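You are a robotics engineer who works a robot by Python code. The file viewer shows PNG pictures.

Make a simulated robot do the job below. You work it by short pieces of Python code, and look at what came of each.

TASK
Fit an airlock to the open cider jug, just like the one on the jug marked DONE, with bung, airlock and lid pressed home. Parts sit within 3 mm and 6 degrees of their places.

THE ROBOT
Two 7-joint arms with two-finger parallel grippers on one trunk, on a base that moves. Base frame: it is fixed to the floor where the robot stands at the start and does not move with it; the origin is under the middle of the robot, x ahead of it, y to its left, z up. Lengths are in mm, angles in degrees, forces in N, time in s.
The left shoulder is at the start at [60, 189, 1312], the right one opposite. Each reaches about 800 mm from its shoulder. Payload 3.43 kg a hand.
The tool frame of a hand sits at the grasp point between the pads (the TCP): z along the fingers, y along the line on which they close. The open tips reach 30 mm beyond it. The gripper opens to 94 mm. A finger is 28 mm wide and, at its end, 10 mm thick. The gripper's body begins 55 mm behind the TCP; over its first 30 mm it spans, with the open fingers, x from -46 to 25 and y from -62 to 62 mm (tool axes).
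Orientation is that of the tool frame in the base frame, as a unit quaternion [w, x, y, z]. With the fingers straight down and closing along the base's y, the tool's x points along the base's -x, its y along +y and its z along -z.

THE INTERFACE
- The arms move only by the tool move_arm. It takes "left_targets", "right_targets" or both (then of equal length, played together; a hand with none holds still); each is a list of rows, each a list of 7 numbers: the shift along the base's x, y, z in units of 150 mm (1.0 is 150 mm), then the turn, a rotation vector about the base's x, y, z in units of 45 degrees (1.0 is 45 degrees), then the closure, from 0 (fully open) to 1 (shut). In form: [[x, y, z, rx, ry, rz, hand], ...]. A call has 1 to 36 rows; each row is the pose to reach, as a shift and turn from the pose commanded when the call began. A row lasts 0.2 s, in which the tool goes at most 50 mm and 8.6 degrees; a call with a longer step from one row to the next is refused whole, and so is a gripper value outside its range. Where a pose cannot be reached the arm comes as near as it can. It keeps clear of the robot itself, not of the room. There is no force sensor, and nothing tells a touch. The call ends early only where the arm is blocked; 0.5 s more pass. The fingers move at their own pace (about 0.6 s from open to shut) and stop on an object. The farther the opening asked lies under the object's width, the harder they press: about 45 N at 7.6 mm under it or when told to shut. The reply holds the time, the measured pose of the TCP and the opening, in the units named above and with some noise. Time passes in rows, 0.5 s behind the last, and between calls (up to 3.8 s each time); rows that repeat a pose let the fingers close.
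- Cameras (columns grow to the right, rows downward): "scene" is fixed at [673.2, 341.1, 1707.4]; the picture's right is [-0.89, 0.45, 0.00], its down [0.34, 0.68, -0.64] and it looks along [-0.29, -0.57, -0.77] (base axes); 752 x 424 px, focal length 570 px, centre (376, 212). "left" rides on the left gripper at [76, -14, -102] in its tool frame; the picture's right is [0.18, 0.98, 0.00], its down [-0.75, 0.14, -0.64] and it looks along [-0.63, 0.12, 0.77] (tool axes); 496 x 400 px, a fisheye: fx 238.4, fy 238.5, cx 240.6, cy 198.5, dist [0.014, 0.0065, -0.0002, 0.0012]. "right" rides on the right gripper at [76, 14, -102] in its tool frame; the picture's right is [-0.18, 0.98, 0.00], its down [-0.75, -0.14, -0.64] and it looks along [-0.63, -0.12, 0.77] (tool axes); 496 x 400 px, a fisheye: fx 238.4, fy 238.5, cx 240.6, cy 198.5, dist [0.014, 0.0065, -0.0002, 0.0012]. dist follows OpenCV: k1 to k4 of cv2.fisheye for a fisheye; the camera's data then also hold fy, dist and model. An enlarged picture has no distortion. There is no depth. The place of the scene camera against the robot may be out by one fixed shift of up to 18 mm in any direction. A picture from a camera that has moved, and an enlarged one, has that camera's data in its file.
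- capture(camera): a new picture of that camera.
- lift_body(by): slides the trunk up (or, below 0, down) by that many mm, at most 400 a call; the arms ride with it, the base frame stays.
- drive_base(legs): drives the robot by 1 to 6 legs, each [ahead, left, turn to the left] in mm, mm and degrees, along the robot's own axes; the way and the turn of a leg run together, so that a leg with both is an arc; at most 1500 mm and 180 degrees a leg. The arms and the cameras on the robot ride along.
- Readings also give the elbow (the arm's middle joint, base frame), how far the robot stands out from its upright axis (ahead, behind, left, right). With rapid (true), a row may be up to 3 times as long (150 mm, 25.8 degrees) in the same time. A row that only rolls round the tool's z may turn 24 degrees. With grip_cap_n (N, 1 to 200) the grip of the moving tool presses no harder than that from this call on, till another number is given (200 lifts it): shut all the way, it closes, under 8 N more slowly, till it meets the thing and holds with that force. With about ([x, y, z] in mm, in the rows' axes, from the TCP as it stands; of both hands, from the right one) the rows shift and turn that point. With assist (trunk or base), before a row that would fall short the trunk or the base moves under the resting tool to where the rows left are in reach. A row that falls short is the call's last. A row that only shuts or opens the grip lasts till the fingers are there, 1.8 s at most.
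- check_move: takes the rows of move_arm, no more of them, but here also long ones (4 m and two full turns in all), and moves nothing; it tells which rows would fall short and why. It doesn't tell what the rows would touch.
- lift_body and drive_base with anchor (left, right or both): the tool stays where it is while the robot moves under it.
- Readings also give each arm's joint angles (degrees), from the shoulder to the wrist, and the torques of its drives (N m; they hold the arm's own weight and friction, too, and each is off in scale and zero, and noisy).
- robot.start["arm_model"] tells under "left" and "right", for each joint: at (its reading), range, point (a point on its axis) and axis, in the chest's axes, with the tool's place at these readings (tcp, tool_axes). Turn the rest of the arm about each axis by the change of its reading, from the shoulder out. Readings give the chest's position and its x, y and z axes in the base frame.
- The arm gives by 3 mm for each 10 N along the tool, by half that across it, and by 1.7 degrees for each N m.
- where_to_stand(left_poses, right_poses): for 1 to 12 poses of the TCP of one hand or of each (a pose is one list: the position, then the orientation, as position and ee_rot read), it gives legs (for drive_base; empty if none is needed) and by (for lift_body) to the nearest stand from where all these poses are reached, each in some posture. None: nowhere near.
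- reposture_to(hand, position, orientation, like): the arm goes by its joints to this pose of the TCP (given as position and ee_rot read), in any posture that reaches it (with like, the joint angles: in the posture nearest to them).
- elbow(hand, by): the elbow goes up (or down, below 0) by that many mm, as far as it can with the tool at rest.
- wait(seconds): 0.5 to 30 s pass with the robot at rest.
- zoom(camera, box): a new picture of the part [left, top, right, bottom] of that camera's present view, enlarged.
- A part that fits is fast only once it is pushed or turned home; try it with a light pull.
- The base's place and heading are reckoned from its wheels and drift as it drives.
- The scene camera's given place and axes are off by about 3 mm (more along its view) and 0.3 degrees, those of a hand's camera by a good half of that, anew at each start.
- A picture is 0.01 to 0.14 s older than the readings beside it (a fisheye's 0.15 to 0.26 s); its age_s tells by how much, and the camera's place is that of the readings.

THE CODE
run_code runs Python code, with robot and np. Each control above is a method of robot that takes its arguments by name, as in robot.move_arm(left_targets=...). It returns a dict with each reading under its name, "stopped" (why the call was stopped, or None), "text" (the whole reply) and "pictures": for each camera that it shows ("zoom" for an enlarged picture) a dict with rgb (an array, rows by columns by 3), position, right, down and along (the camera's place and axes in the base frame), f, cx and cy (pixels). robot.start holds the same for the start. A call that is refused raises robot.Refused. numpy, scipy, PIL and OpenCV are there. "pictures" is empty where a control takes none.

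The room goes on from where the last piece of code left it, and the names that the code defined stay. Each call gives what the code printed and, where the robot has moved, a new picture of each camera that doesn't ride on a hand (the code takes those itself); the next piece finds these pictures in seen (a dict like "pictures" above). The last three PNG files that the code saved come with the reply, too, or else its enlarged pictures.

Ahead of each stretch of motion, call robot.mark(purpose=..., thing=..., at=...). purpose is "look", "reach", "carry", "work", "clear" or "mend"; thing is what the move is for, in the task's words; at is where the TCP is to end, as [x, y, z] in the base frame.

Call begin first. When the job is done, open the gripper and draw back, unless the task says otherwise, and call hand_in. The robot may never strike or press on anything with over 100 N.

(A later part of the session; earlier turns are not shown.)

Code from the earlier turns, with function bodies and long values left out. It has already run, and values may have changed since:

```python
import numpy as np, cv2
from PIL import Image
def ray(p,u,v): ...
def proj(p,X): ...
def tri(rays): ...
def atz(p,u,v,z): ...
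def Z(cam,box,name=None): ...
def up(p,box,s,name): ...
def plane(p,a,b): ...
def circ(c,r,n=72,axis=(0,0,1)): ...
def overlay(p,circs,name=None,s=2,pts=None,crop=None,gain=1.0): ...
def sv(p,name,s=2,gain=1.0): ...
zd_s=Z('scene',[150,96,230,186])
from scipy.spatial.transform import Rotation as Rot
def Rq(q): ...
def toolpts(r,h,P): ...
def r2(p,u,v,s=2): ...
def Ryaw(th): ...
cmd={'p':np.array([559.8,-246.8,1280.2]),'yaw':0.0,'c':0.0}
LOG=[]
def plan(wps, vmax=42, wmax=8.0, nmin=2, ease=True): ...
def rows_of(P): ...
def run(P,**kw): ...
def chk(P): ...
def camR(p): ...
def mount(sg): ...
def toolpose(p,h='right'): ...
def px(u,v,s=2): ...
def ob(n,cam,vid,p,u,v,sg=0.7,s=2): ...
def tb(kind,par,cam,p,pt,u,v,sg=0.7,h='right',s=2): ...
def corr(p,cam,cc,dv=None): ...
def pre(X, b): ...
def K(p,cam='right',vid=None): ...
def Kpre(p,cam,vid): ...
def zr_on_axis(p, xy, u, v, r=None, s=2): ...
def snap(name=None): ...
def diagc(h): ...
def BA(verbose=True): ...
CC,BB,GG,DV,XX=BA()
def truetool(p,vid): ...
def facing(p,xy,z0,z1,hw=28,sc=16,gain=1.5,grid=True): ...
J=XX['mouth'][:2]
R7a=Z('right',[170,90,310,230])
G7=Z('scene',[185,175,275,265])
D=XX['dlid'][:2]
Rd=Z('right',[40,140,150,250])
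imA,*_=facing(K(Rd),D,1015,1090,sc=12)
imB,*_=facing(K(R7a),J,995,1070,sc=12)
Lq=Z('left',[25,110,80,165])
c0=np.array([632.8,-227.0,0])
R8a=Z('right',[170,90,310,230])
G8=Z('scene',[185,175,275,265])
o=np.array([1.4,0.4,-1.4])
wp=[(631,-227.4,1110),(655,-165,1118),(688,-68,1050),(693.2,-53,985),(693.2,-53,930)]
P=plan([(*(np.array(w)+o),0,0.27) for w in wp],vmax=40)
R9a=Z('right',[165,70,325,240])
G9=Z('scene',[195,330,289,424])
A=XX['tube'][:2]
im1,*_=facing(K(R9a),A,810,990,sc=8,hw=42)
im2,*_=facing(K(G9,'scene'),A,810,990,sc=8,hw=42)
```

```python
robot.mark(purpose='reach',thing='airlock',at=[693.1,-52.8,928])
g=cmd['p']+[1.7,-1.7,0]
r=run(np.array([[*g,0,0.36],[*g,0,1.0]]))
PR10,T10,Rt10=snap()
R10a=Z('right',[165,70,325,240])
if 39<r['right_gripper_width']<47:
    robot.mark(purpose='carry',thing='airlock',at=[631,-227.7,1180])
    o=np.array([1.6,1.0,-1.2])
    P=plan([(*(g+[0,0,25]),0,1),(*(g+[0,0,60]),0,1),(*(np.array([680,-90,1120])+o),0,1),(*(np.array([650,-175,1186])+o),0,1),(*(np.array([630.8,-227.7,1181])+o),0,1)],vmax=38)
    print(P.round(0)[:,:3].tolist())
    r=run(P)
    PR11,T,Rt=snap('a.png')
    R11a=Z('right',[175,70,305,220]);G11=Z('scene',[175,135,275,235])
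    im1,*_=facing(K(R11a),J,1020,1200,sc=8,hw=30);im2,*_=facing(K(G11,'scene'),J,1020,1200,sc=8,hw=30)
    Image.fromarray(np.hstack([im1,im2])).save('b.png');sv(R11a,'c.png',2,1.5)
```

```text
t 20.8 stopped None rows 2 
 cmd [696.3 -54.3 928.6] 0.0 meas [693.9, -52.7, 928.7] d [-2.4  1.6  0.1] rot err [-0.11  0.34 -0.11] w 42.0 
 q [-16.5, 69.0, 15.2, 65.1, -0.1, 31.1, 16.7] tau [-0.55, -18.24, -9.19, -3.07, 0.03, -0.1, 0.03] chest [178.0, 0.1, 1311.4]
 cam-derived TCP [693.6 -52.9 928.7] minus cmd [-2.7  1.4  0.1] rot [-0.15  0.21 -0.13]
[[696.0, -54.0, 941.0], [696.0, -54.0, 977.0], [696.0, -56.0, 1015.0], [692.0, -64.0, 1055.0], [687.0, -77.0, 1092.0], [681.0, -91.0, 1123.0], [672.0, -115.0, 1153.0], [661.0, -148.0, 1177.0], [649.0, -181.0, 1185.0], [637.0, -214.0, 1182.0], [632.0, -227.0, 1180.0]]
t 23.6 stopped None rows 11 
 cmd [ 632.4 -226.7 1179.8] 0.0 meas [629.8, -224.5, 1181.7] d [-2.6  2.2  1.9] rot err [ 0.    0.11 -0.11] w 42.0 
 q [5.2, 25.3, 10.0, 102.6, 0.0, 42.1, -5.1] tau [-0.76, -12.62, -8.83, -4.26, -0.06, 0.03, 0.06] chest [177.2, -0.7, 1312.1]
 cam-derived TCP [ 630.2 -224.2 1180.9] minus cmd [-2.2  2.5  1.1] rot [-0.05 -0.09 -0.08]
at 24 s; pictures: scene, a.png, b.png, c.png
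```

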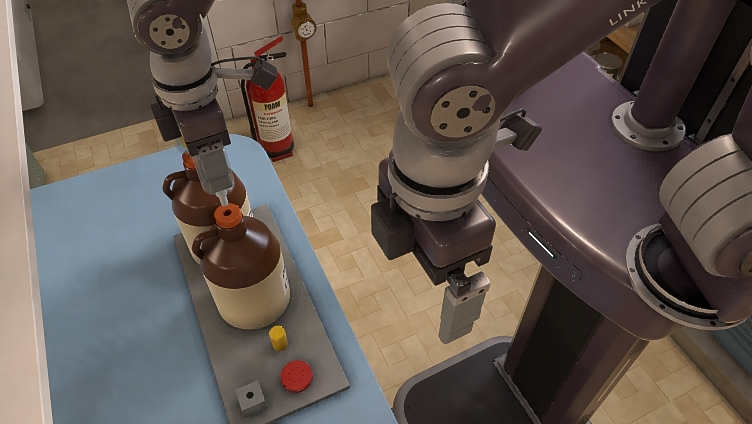

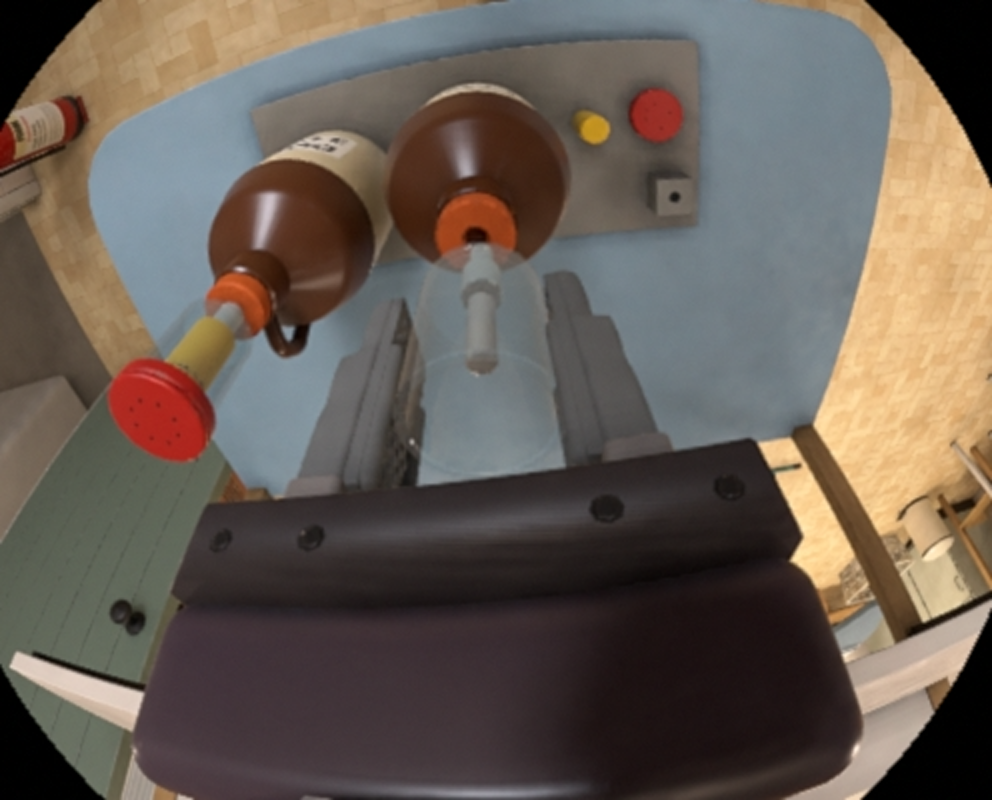

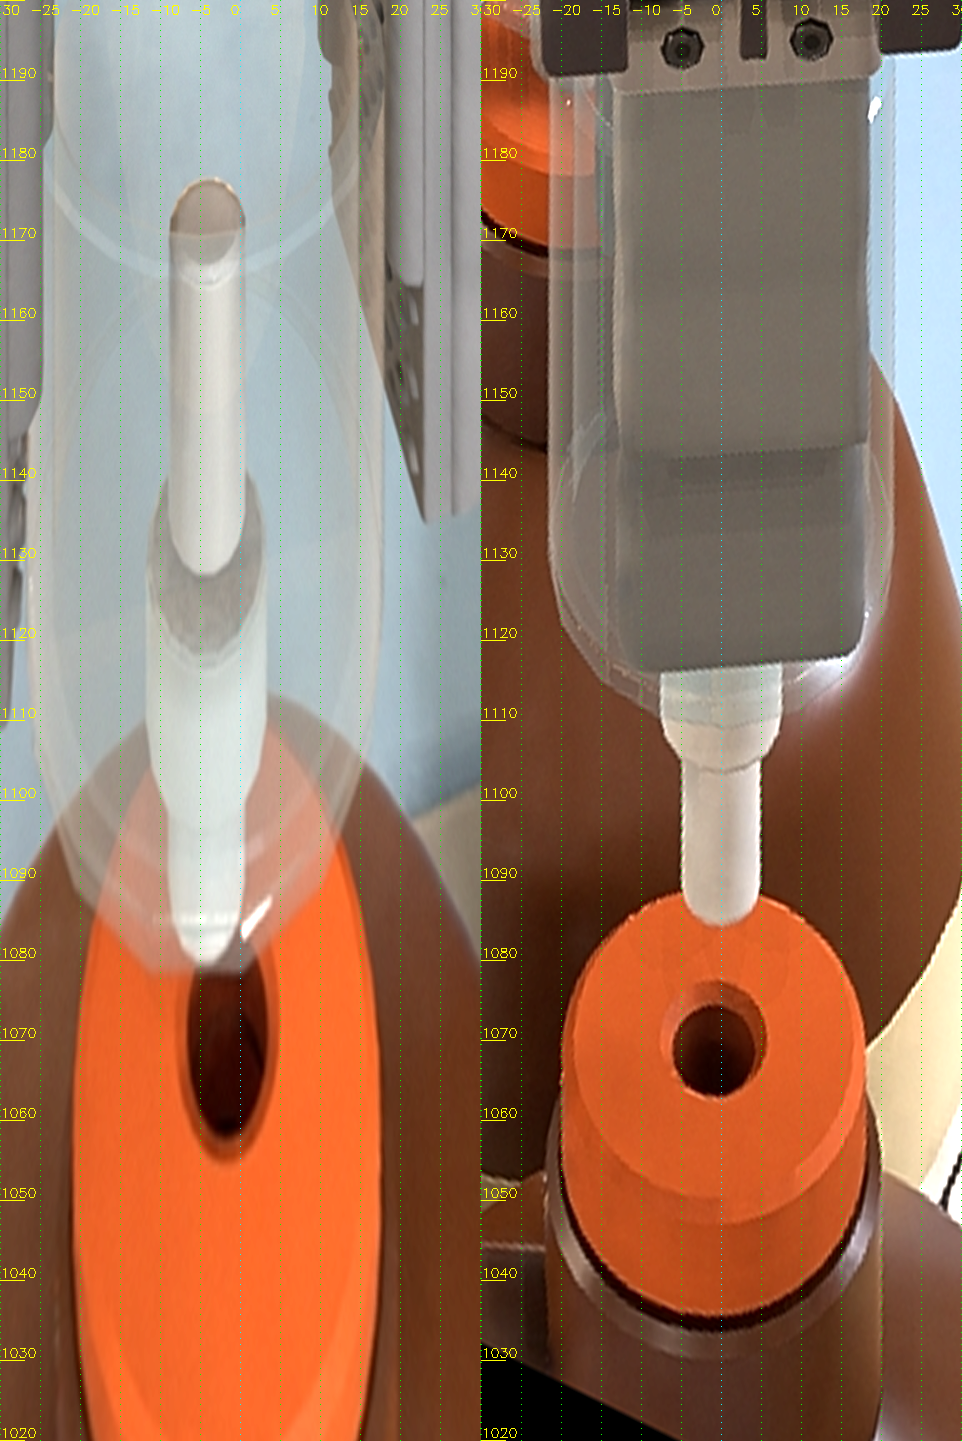

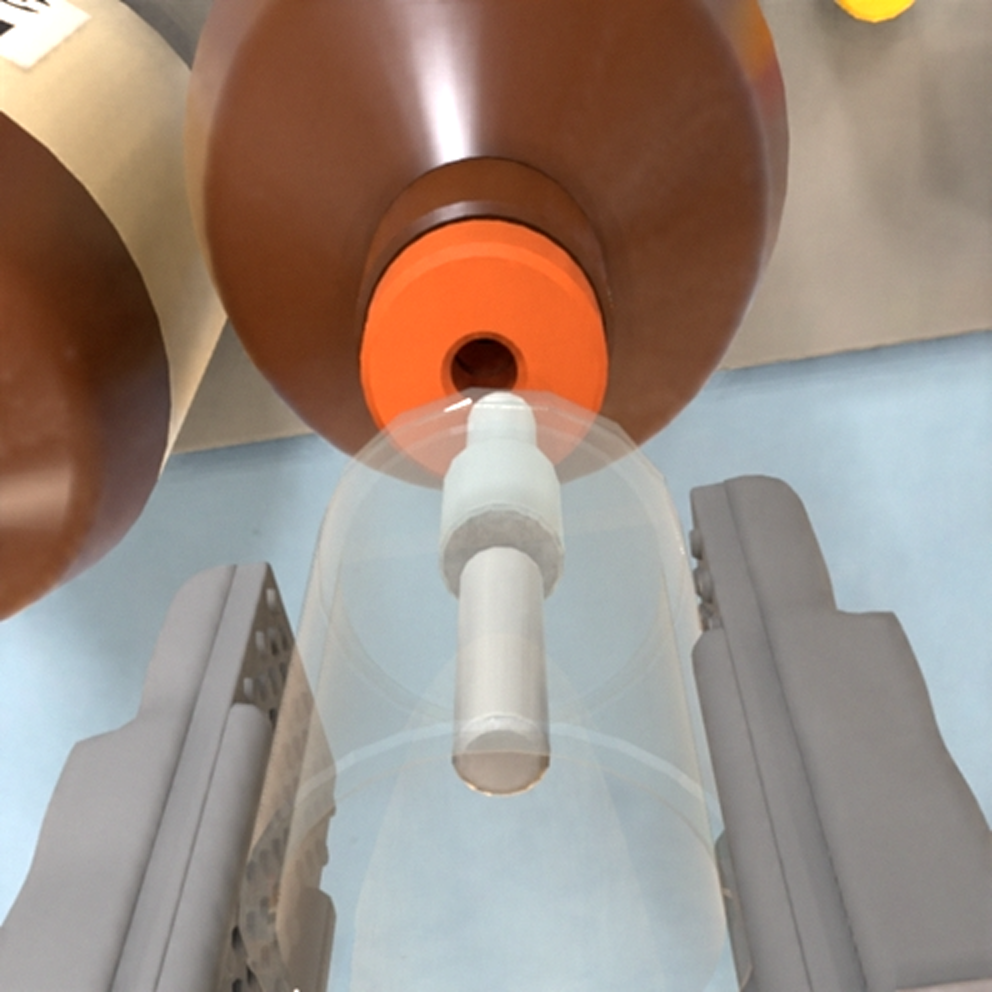

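```python
def two(zlo,zhi,rbox,sbox,sc=12,hw=28,name='a.png',gain=1.3,xy=None):
    xy=J if xy is None else xy
    Ra=Z('right',rbox);G=Z('scene',sbox)
    im1,*a1=facing(K(Ra),xy,zlo,zhi,sc=sc,hw=hw,gain=gain);im2,*a2=facing(K(G,'scene'),xy,zlo,zhi,sc=sc,hw=hw,gain=gain)
    Image.fromarray(np.hstack([im1,im2])).save(name);print('e1',a1[-1].round(3),'e2',a2[-1].round(3),'centre cols',hw*sc,3*hw*sc+1)
    return Ra,G
robot.mark(purpose='carry',thing='airlock',at=[631,-227.5,1163])
c0=cmd['p']+[0.7,-2.9,0]
r=run(np.array([[*(c0+[0,0,dz]),0,1] for dz in(-5,-12,-17.5)]))
PR12,T,Rt=snap()
R12a,G12=two(1030,1130,[195,85,285,175],[190,170,265,245])
```

```text
t 24.6 stopped None rows 3 
 cmd [ 633.1 -229.6 1162.3] 0.0 meas [630.8, -229.5, 1164.3] d [-2.3  0.1  2. ] rot err [ 0.    0.   -0.11] w 42.0 
 q [5.9, 27.1, 11.2, 102.3, 0.0, 39.4, -5.8] tau [-0.25, -13.8, -8.42, -3.56, 0.09, -0.08, 0.02] chest [177.4, -0.9, 1312.1]
 cam-derived TCP [ 630.1 -230.5 1164. ] minus cmd [-3.  -0.9  1.7] rot [-0.04 -0.23 -0.1 ]
e1 [-0.157 -0.988] e2 [-0.997  0.076] centre cols 336 1009
at 25 s; pictures: scene, a.png
```

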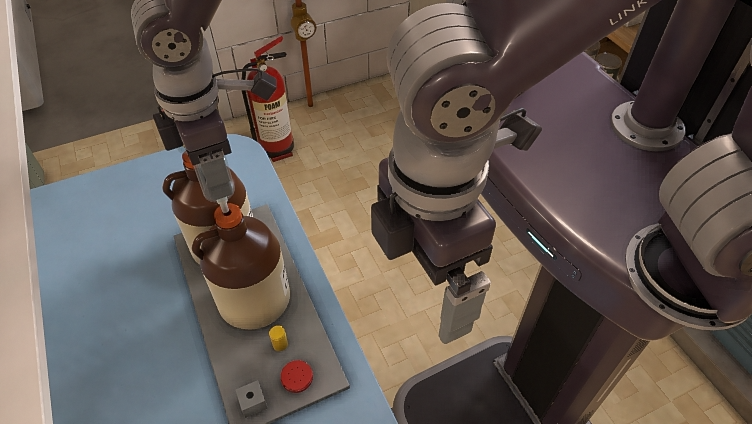

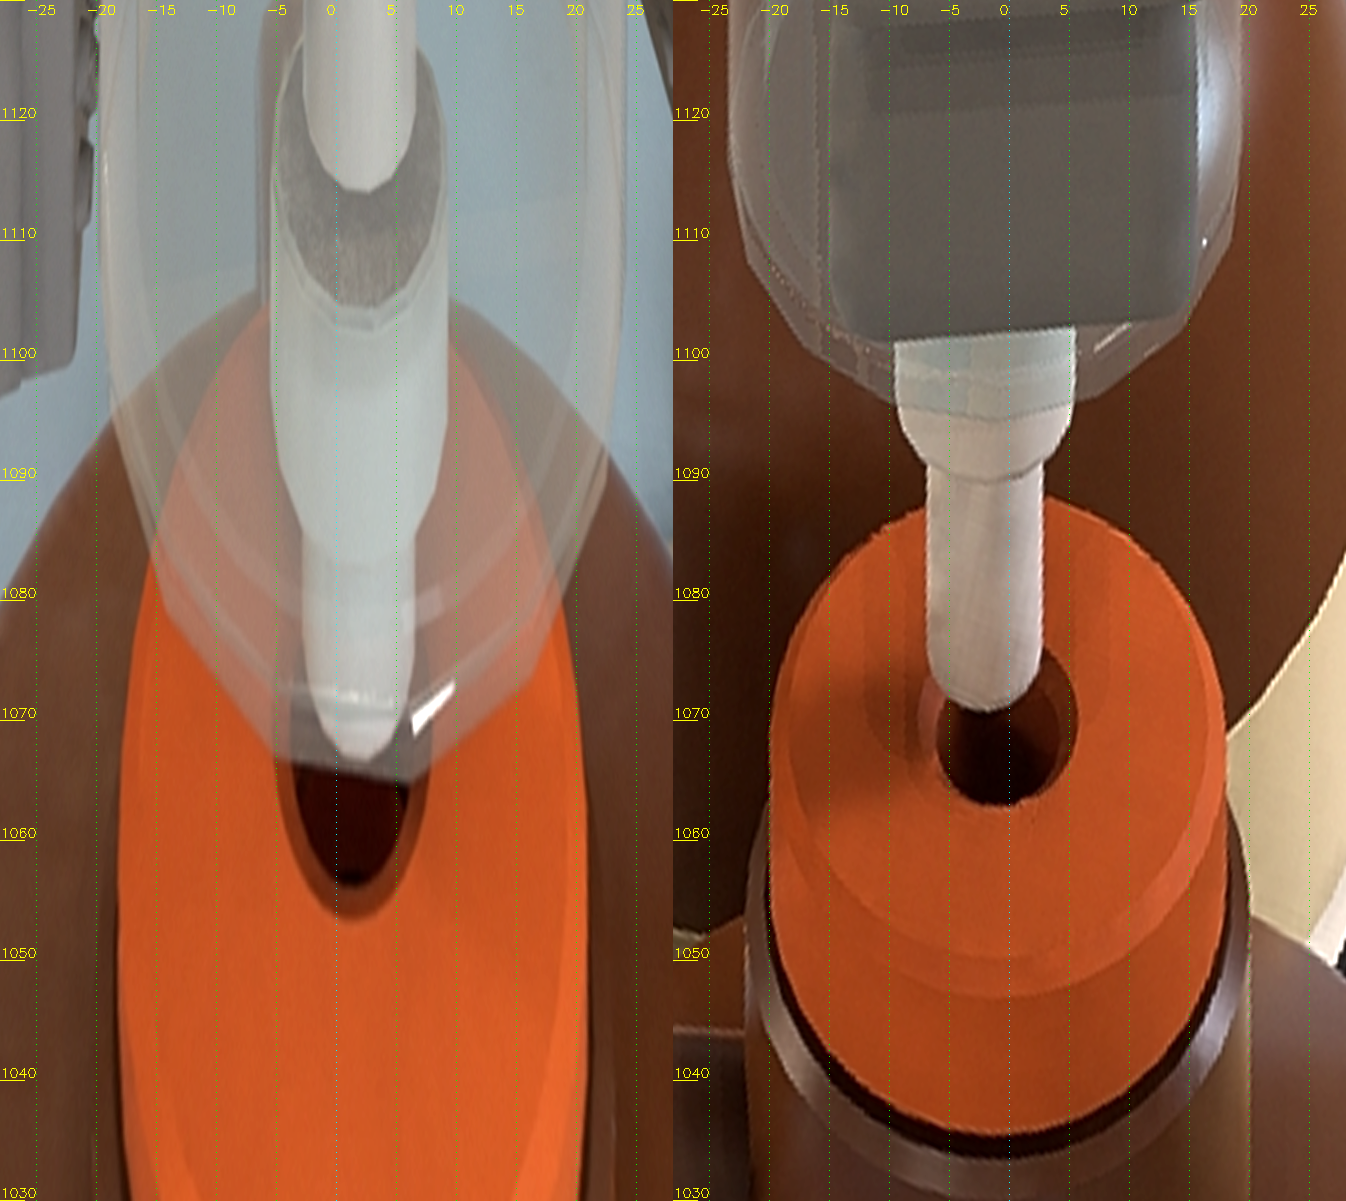

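```python
robot.mark(purpose='work',thing='airlock',at=[630.8,-227.7,1137])
c0=cmd['p']+[-1.0,0.6,0]
r=run(np.array([[*(c0+[0,0,dz]),0,1] for dz in(-2,-6,-12,-17)]))
if r['right_position'][2]-cmd['p'][2]<5.5:
    r=run(np.array([[*(c0+[0,0,dz]),0,1] for dz in(-22,-27,-32,-37,-37)]))
PR13,T,Rt=snap()
R13a,G13=two(1030,1130,[195,95,285,185],[190,170,265,245])
```

```text
t 25.6 stopped None rows 4 
 cmd [ 632.1 -229.  1145.3] 0.0 meas [629.4, -229.5, 1145.9] d [-2.7 -0.5  0.6] rot err [ 0.    0.11 -0.11] w 42.0 
 q [5.8, 28.6, 12.4, 102.2, 0.0, 36.8, -5.7] tau [-0.6, -14.14, -8.46, -3.41, 0.03, -0.06, 0.06] chest [177.6, -1.0, 1312.1]
t 26.7 stopped None rows 5 
 cmd [ 632.1 -229.  1125.3] 0.0 meas [629.9, -227.5, 1138.8] d [-2.2  1.5 13.5] rot err [-0.11  0.   -0.11] w 42.0 
 q [5.8, 30.1, 12.9, 101.4, -0.1, 35.7, -5.6] tau [-0.5, -2.17, -0.77, 0.84, -0.07, -0.46, 0.1] chest [171.6, 0.9, 1312.0]
 cam-derived TCP [ 630.8 -227.5 1138. ] minus cmd [-1.3  1.5 12.7] rot [-0.12 -0.12 -0.03]
e1 [-0.197 -0.98 ] e2 [-0.997  0.076] centre cols 336 1009
at 27 s; pictures: scene, a.png
```

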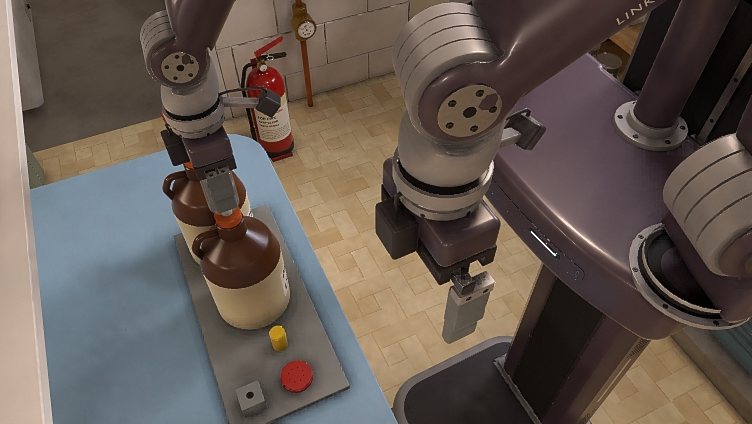

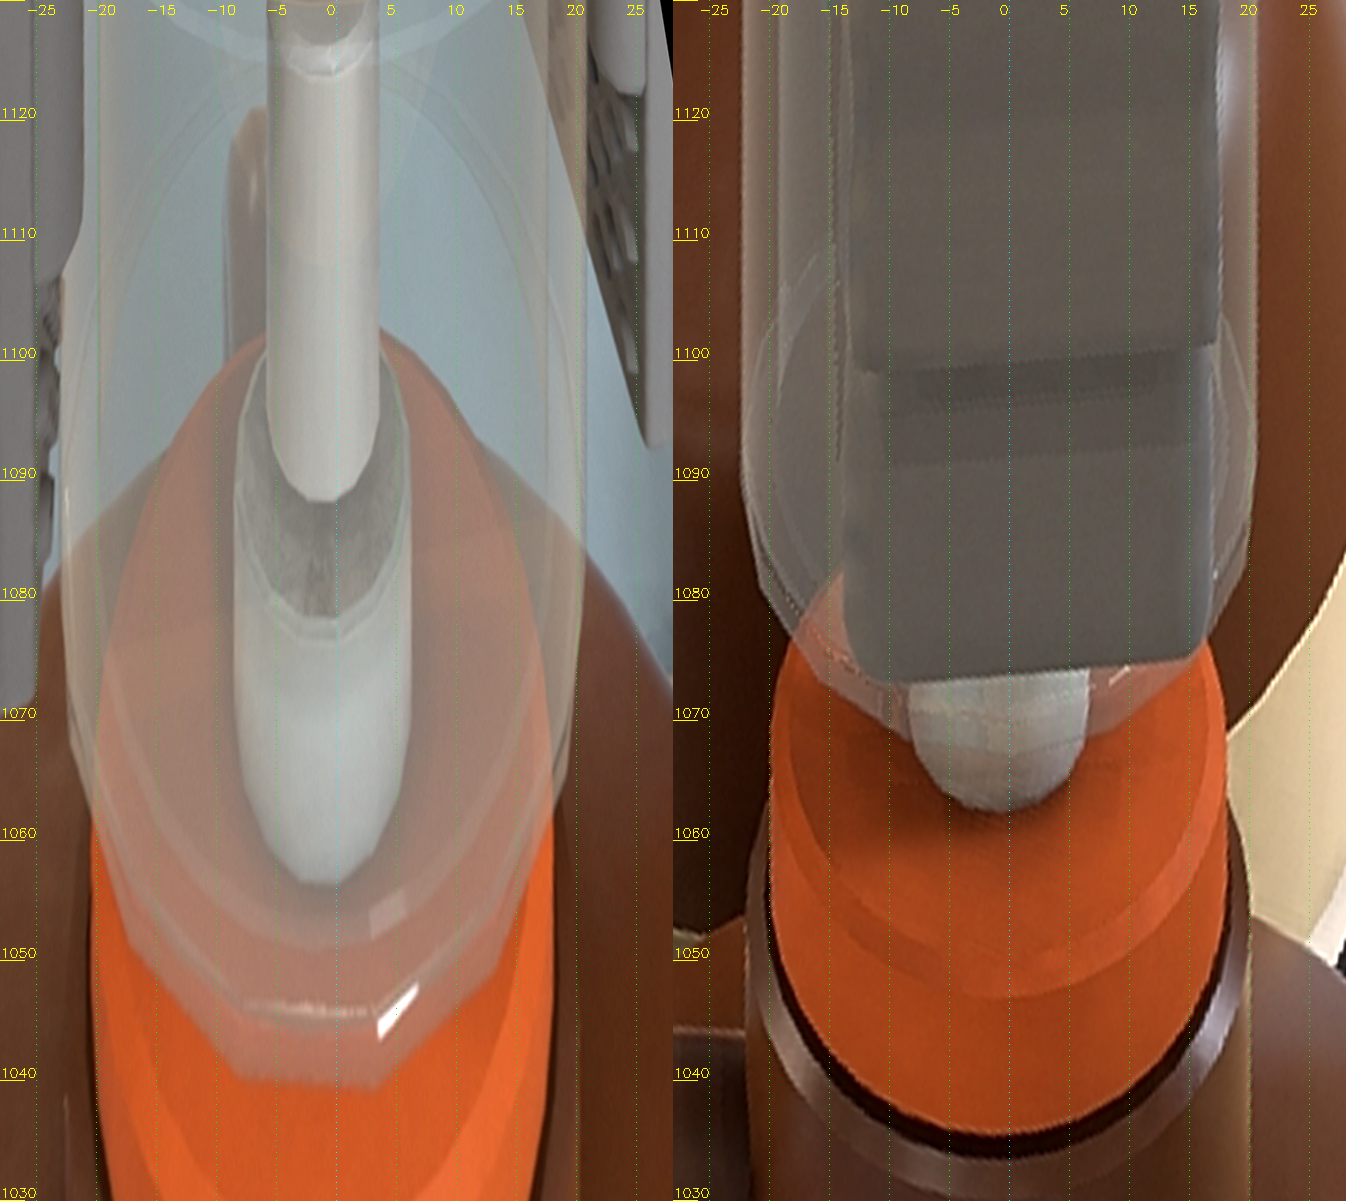

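```python
robot.mark(purpose='work',thing='airlock',at=[630.6,-227.6,1138.5])
c0=np.array([632.4,-228.2,0])
r=run(np.array([[*(c0+[0,0,z]),0,1] for z in(1133,1138,1140.2)]))
PR14,T,Rt=snap()
R14a,G14=two(1030,1130,[195,95,285,185],[190,170,265,245])
```

```text
t 27.7 stopped None rows 3 
 cmd [ 632.4 -228.2 1140.2] 0.0 meas [630.8, -230.0, 1139.5] d [-1.6 -1.8 -0.7] rot err [ 0.11  0.23 -0.11] w 42.0 
 q [5.9, 29.4, 12.8, 101.7, 0.2, 36.3, -6.0] tau [0.27, -13.75, -9.11, -4.31, -0.1, -0.51, 0.01] chest [177.3, -0.4, 1311.6]
 cam-derived TCP [ 630.8 -227.9 1139.6] minus cmd [-1.6  0.3 -0.6] rot [ 0.07  0.13 -0.1 ]
e1 [-0.19  -0.982] e2 [-0.997  0.076] centre cols 336 1009
at 28 s; pictures: scene, a.png
```

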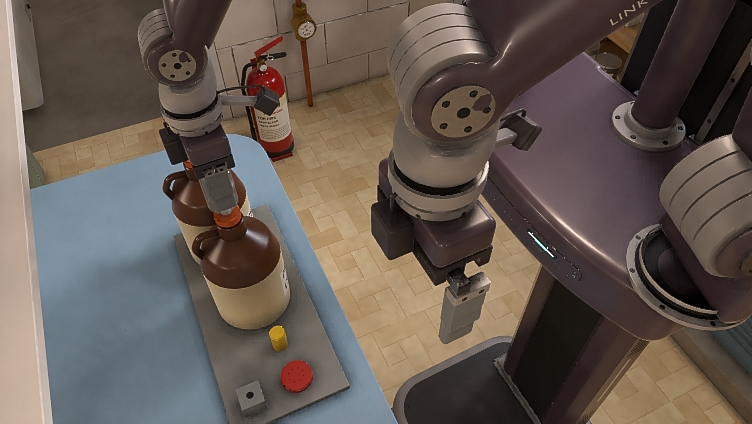

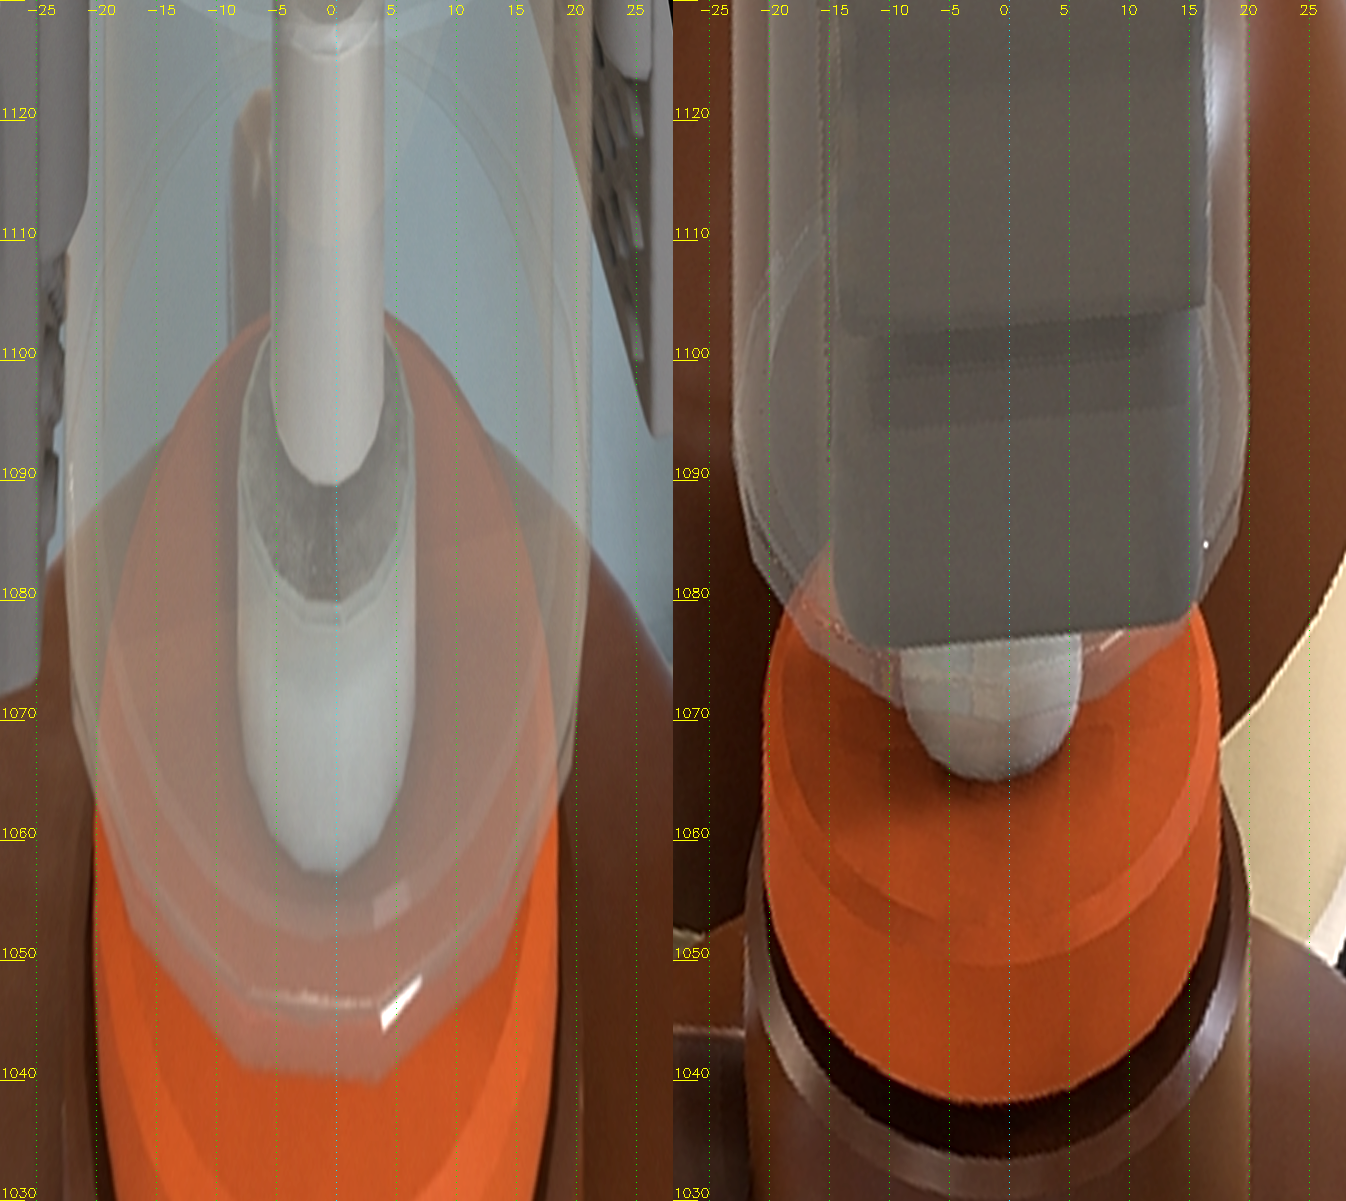

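```python
robot.mark(purpose='mend',thing='bung',at=[630.6,-227.7,1161])
c0=np.array([632.1,-228.2,0])
r=run(np.array([[*(c0+[0,0,z]),0,1] for z in(1146,1155,1161)]))
PR15,T,Rt=snap()
R15a,G15=two(1020,1120,[195,85,285,175],[190,170,265,245])
```

```text
t 28.7 stopped None rows 3 
 cmd [ 632.1 -228.2 1161. ] 0.0 meas [630.4, -228.5, 1161.5] d [-1.7 -0.3  0.5] rot err [ 0.    0.   -0.11] w 42.0 
 q [5.8, 27.2, 11.7, 102.0, 0.0, 39.0, -5.7] tau [-0.43, -13.06, -8.9, -4.15, 0.01, 0.05, 0.06] chest [177.5, -0.7, 1311.8]
 cam-derived TCP [ 631.1 -229.5 1161.3] minus cmd [-1.  -1.3  0.3] rot [ 0.05 -0.15 -0.12]
e1 [-0.17  -0.985] e2 [-0.997  0.076] centre cols 336 1009
at 29 s; pictures: scene, a.png
```

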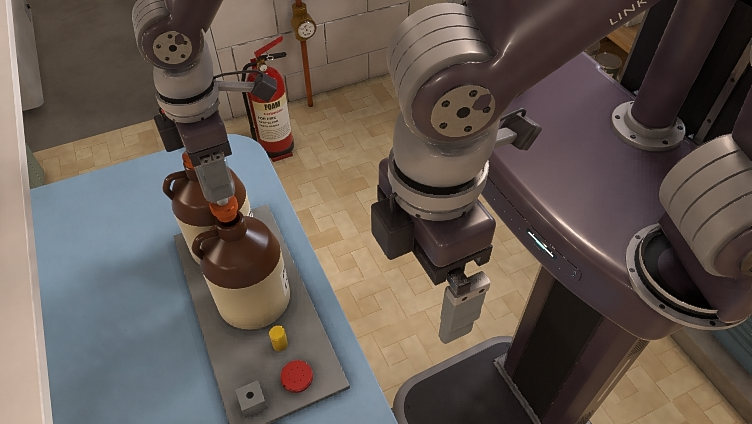

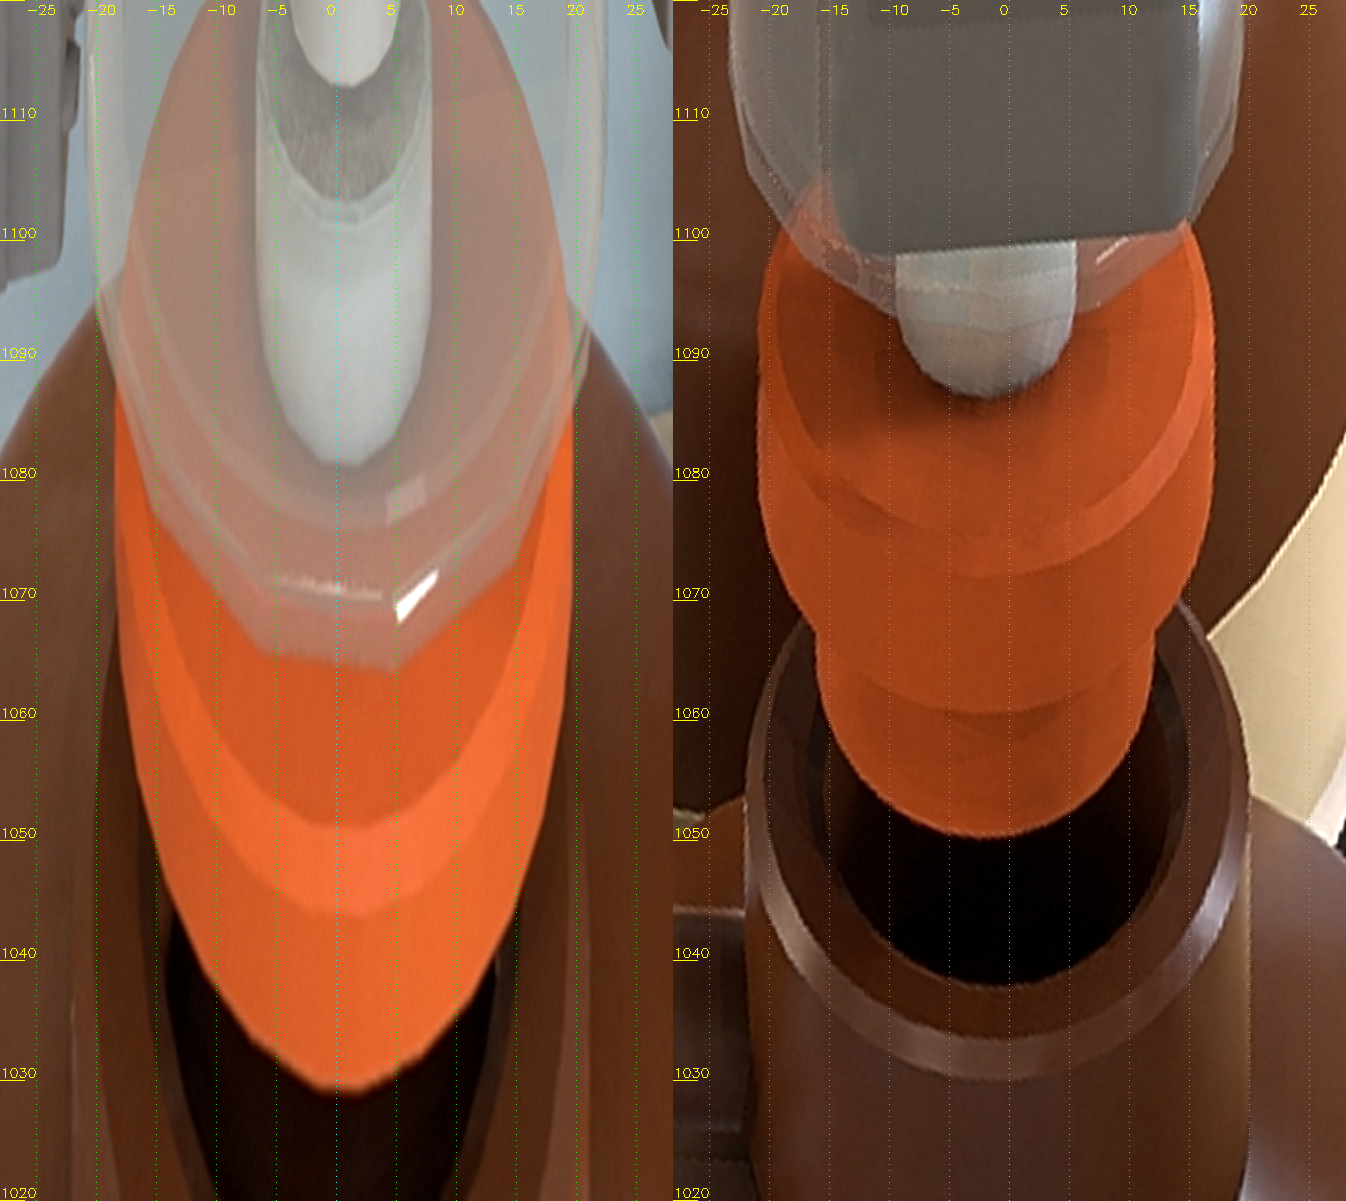

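```python
robot.mark(purpose='mend',thing='bung',at=[630.6,-227.7,1138])
c0=np.array([631.7,-227.7,0])
r=run(np.array([[*(c0+[0,0,z]),0,1] for z in(1157,1151,1145,1141)]))
if r['right_position'][2]-cmd['p'][2]<4.5:
    robot.mark(purpose='work',thing='bung and airlock',at=[630.6,-227.7,1138])
    r=run(np.array([[*(c0+[0,0,z]),0,1] for z in(1137,1133,1129,1125,1121,1121)]))
PR16,T,Rt=snap()
R16a,G16=two(1020,1120,[195,95,285,185],[190,170,265,245])
```

```text
t 29.8 stopped None rows 4 
 cmd [ 631.7 -227.7 1141. ] 0.0 meas [631.0, -228.2, 1141.4] d [-0.7 -0.5  0.4] rot err [ 0.    0.11 -0.11] w 42.0 
 q [5.7, 28.9, 13.0, 101.9, 0.0, 36.3, -5.6] tau [-0.4, -13.34, -8.79, -4.1, -0.08, -0.12, 0.07] chest [177.5, -0.7, 1311.8]
t 31.1 stopped None rows 6 
 cmd [ 631.7 -227.7 1121. ] 0.0 meas [629.9, -227.4, 1138.4] d [-1.8  0.3 17.4] rot err [-0.34 -0.11 -0.11] w 42.0 
 q [5.6, 29.8, 13.3, 101.2, -0.4, 35.5, -5.1] tau [-1.87, -0.35, 1.59, 2.91, 0.53, -0.45, 0.04] chest [173.3, 1.1, 1313.1]
 cam-derived TCP [ 629.9 -227.7 1137.4] minus cmd [-1.8 -0.  16.4] rot [-0.26 -0.35 -0.18]
e1 [-0.196 -0.981] e2 [-0.997  0.076] centre cols 336 1009
at 31 s; pictures: scene, a.png
```

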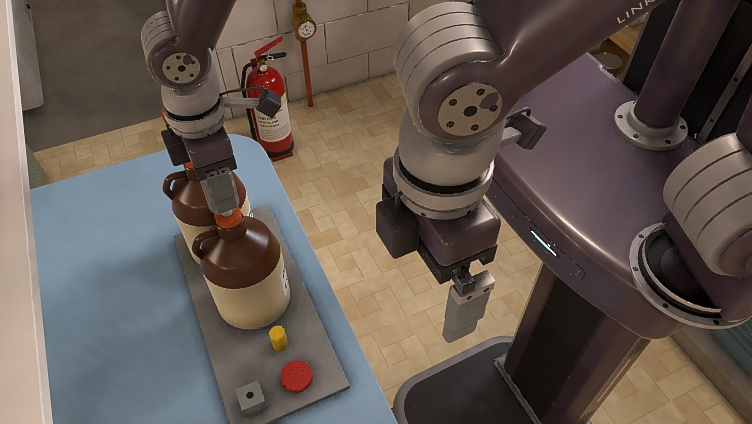

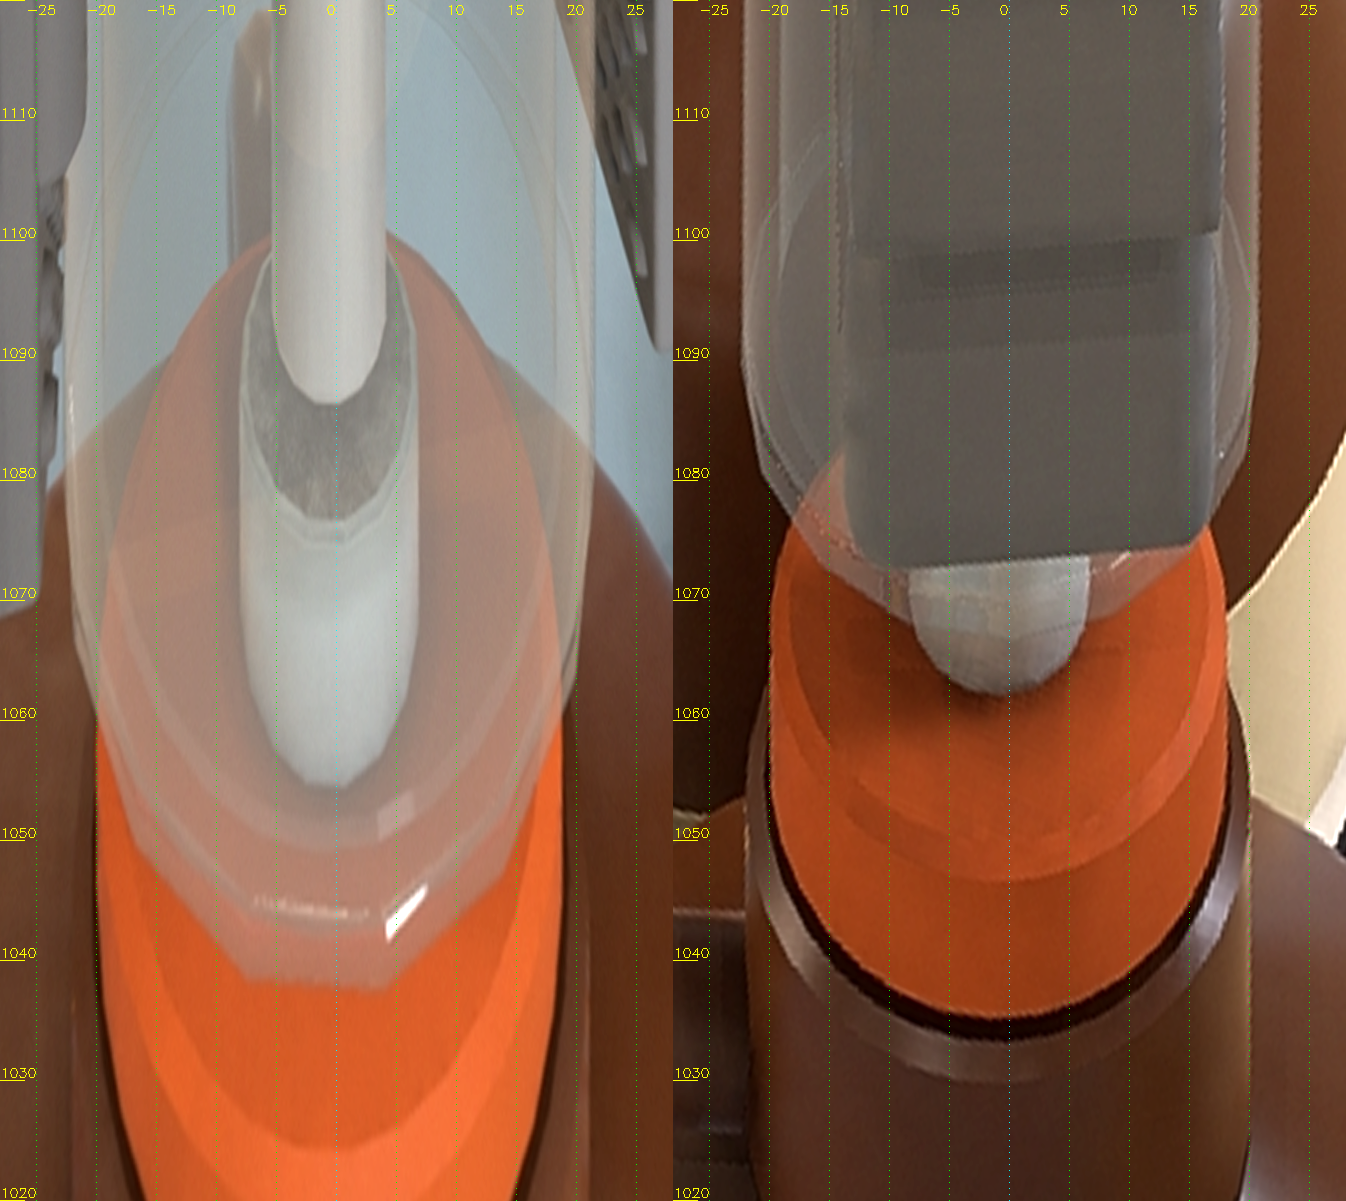

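```python
robot.mark(purpose='work',thing='bung and airlock',at=[630.6,-227.7,1138])
c0=np.array([631.7,-228.1,0])
r=run(np.array([[*(c0+[0,0,z]),0,1] for z in(1124,1128,1132,1135,1137,1138.2,1138.9)]))
PR17,T,Rt=snap()
R17a,G17=two(1020,1120,[195,95,285,185],[190,170,265,245])
```

```text
t 32.9 stopped None rows 7 
 cmd [ 631.7 -228.1 1138.9] 0.0 meas [629.9, -227.8, 1141.5] d [-1.8  0.3  2.6] rot err [ 0.   -0.11 -0.11] w 42.0 
 q [5.7, 28.8, 13.4, 102.0, 0.0, 35.8, -5.6] tau [-0.29, -13.29, -8.96, -3.97, 0.0, 0.06, 0.03] chest [177.2, 1.1, 1311.9]
 cam-derived TCP [ 629.2 -227.7 1140.3] minus cmd [-2.5  0.4  1.4] rot [ 0.   -0.04 -0.13]
e1 [-0.19  -0.982] e2 [-0.997  0.076] centre cols 336 1009
at 33 s; pictures: scene, a.png
```

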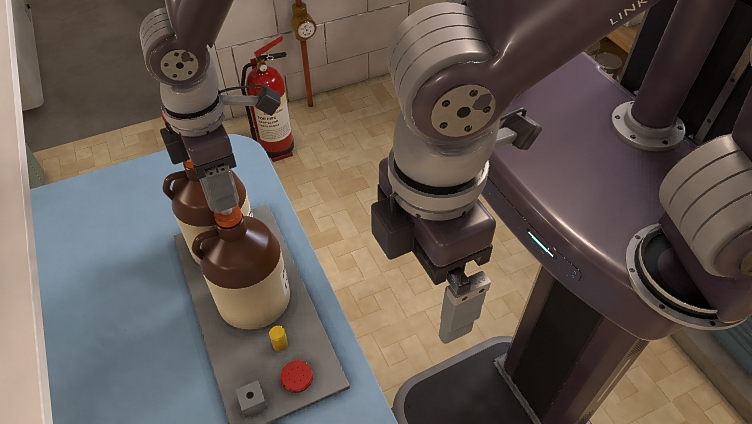

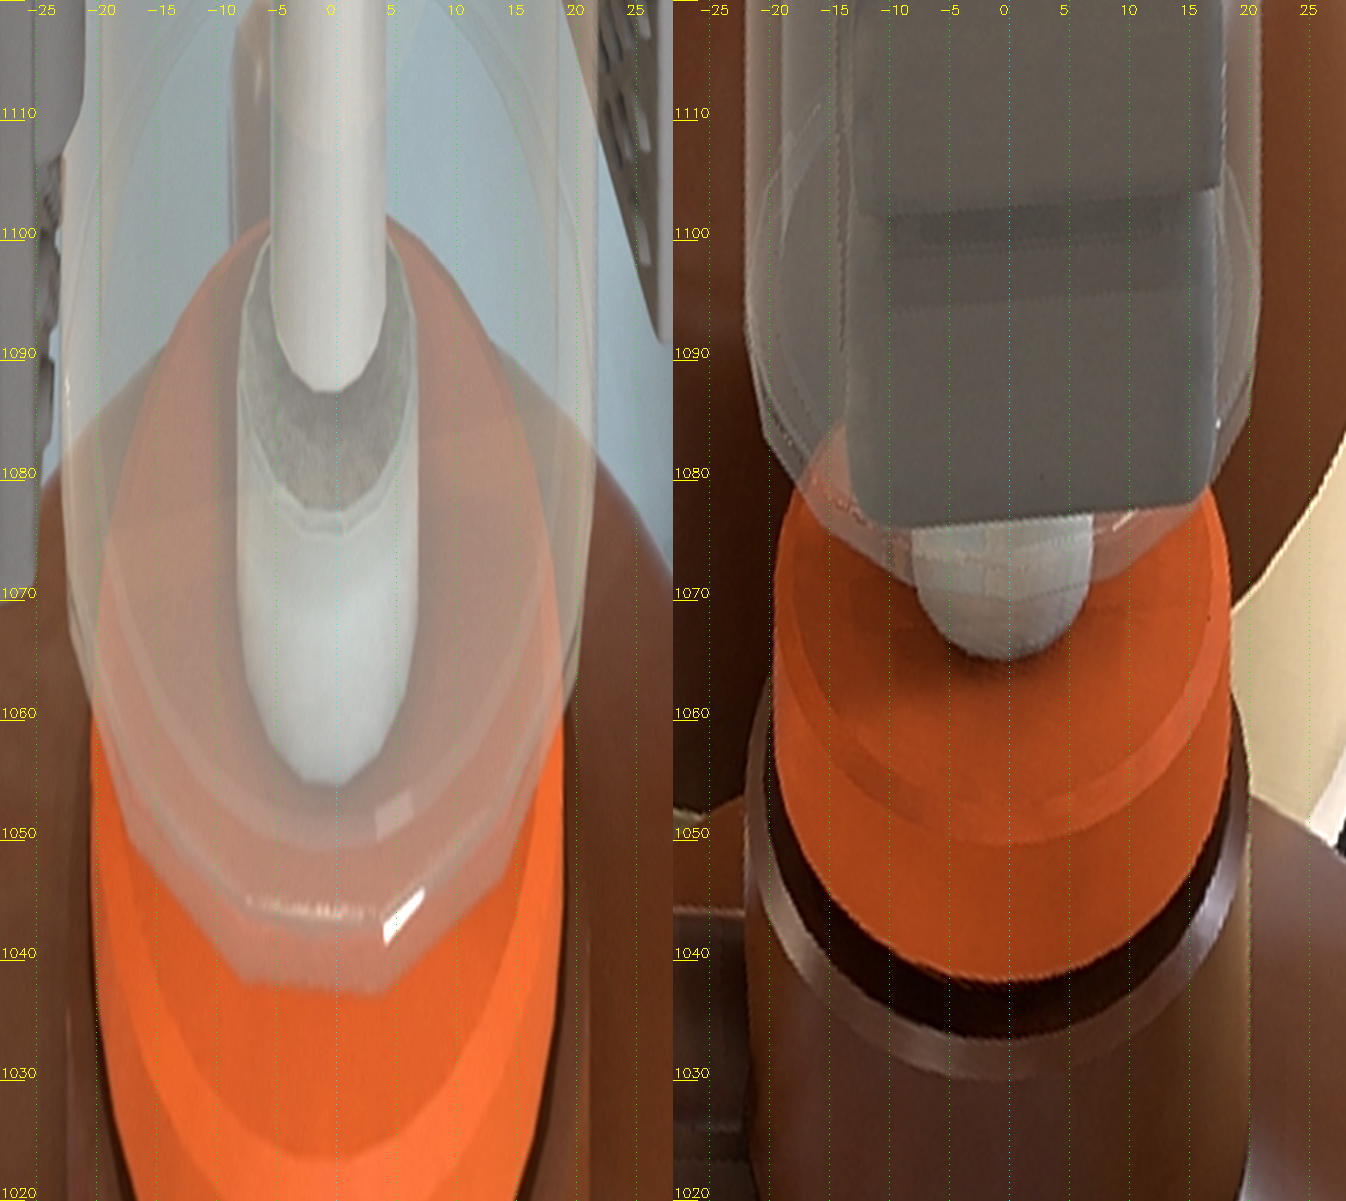

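```python
def edges(G):
    im,raw,us,zs,e=facing(K(G,'scene'),J,1020,1100,sc=12,hw=28,grid=False)
    f=raw.astype(float);o=f[...,0]-f[...,2]*1.0-0.3*f[...,1]
    def cross(prof,x,lo,hi):
        m=(x>=lo)&(x<=hi);g=np.abs(np.gradient(prof))[m];g=np.maximum(g-0.3*g.max(),0)**2;return (g*x[m]).sum()/g.sum()
    rows=(zs>1057)&(zs<1064);pr=o[rows].mean(0)
    cols=np.abs(us+1)<2.5;pc=o[:,cols].mean(1)
    l,rr=cross(pr,us,-22,-18.5),cross(pr,us,16.5,19.6)
    return round((l+rr)/2,2),round(rr-l,2),round(cross(pc,zs,1034.2,1040),2)
for n,G in (('11',G11),('12',G12),('13',G13),('14',G14),('16',G16),('17',G17)):print(n,edges(G))
am=robot.start['arm_model']['right']
def fk(q):
    pts=np.array(am['point'],float);ax=np.array(am['axis'],float);tcp=np.array(am['tcp'],float)
    for i in range(7):
        R=Rot.from_rotvec(ax[i]/np.linalg.norm(ax[i])*np.radians(q[i]-am['at'][i])).as_matrix();p0=pts[i].copy()
        pts[i+1:]=(pts[i+1:]-p0)@R.T+p0;ax[i+1:]=ax[i+1:]@R.T;tcp=R@(tcp-p0)+p0
    return pts,ax,tcp
def force(r,tau0,dz=-68):
    pts,ax,tcp=fk(r['right_joint angles']);X=tcp+[0,0,dz]
    Jm=np.array([np.cross(ax[i],(X-pts[i])/1000) for i in range(7)])
    dt=np.array(r['right_joint torques'])-tau0;w=np.array([1,1,1,1,2,2,1])
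    return np.linalg.lstsq(Jm*w[:,None],dt*w,rcond=None)[0].round(1)
t0=np.array([-0.42,-13.6,-8.75,-3.85,0,-0.04,0.05])
for cm,rr in LOG:
    if abs(cm['p'][1]+228)<5: print(rr['time_s'],cm['p'].round(1),'dz',round(rr['right_position'][2]-cm['p'][2],1),'F by hand on part',force(rr,t0,-68 if rr['time_s']>20 else -30))
```

```text
11 (np.float64(-0.88), np.float64(38.0), np.float64(1035.55))
12 (np.float64(-0.9), np.float64(38.09), np.float64(1035.49))
13 (np.float64(-0.88), np.float64(38.09), np.float64(1035.49))
14 (np.float64(-1.45), np.float64(38.0), np.float64(1038.16))
16 (np.float64(-0.84), np.float64(38.09), np.float64(1035.23))
17 (np.float64(-0.55), np.float64(37.99), np.float64(1038.29))
13.0 [ 631.7 -228.4 1117.4] dz 1.1 F by hand on part [-0.3 -0.6 -0.2]
14.3 [ 633.8 -225.9 1092.4] dz 1.2 F by hand on part [ 2.5  5.9 -2.4]
15.5 [ 633.3 -226.6 1076.4] dz 11.6 F by hand on part [  2.6   4.6 -25.4]
16.2 [ 632.8 -227.  1089.7] dz -1.6 F by hand on part [-3.3  0.9 10.3]
17.3 [ 632.5 -227.2 1086.5] dz 0.4 F by hand on part [-1.2  0.3  1.8]
23.6 [ 632.4 -226.7 1179.8] dz 1.9 F by hand on part [ 0.5  0.3 -1.4]
24.6 [ 633.1 -229.6 1162.3] dz 2.0 F by hand on part [-0.2  0.  -0.1]
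25.6 [ 632.1 -229.  1145.3] dz 0.6 F by hand on part [-0.5  0.4  0.6]
26.7 [ 632.1 -229.  1125.3] dz 13.5 F by hand on part [  1.7  -0.2 -28.7]
27.7 [ 632.4 -228.2 1140.2] dz -0.7 F by hand on part [ 1.4 -1.4 -0.7]
28.7 [ 632.1 -228.2 1161. ] dz 0.5 F by hand on part [ 0.2  0.  -0.5]
29.8 [ 631.7 -227.7 1141. ] dz 0.4 F by hand on part [ 0.5 -0.3 -0.7]
31.1 [ 631.7 -227.7 1121. ] dz 17.4 F by hand on part [  1.2   3.4 -34. ]
32.9 [ 631.7 -228.1 1138.9] dz 2.6 F by hand on part [-0.1 -0.2 -0.1]
at 33 s; pictures: none, as the robot has not moved
```

```python
robot.mark(purpose='mend',thing='bung',at=[630.6,-227.7,1138])
c0=np.array([631.9,-228.1,0])
r=run(np.array([[*(c0+[0,0,z]),0,1] for z in(1147,1160,1169,1169,1162,1154,1147,1141)]))
print(force(r,t0))
if r['right_position'][2]-cmd['p'][2]<4.5:
    robot.mark(purpose='work',thing='bung and airlock',at=[630.6,-227.7,1138])
    r=run(np.array([[*(c0+[0,0,z]),0,1] for z in(1137,1133,1129,1125,1122,1122,1125,1128,1131,1133)]))
    print(force(r,t0))
R18a,G18=two(1020,1120,[195,95,285,185],[190,170,265,245]);print(edges(G18))
```

```text
t 34.7 stopped None rows 8 
 cmd [ 631.9 -228.1 1141. ] 0.0 meas [630.0, -228.4, 1142.4] d [-1.9 -0.3  1.4] rot err [ 0.11 -0.11 -0.11] w 42.0 
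 q [5.8, 28.5, 13.6, 101.9, 0.1, 35.9, -5.7] tau [-0.41, -14.25, -8.63, -3.46, -0.1, 0.06, 0.08] chest [177.4, 1.1, 1312.0]
[-0.8 -0.2  1.3]
t 36.9 stopped None rows 10 
 cmd [ 631.9 -228.1 1133. ] 0.0 meas [629.6, -229.2, 1138.0] d [-2.3 -1.1  5. ] rot err [-0.11  0.   -0.11] w 42.0 
 q [5.6, 29.2, 13.8, 101.3, -0.2, 35.8, -5.4] tau [-0.88, -10.73, -6.27, -2.27, 0.18, -0.41, 0.02] chest [176.4, 0.3, 1311.3]
[ 0.9  1.1 -8.4]
e1 [-0.186 -0.983] e2 [-0.997  0.076] centre cols 336 1009
(np.float64(-0.72), np.float64(38.05), np.float64(1035.62))
at 37 s; pictures: scene, a.png
```

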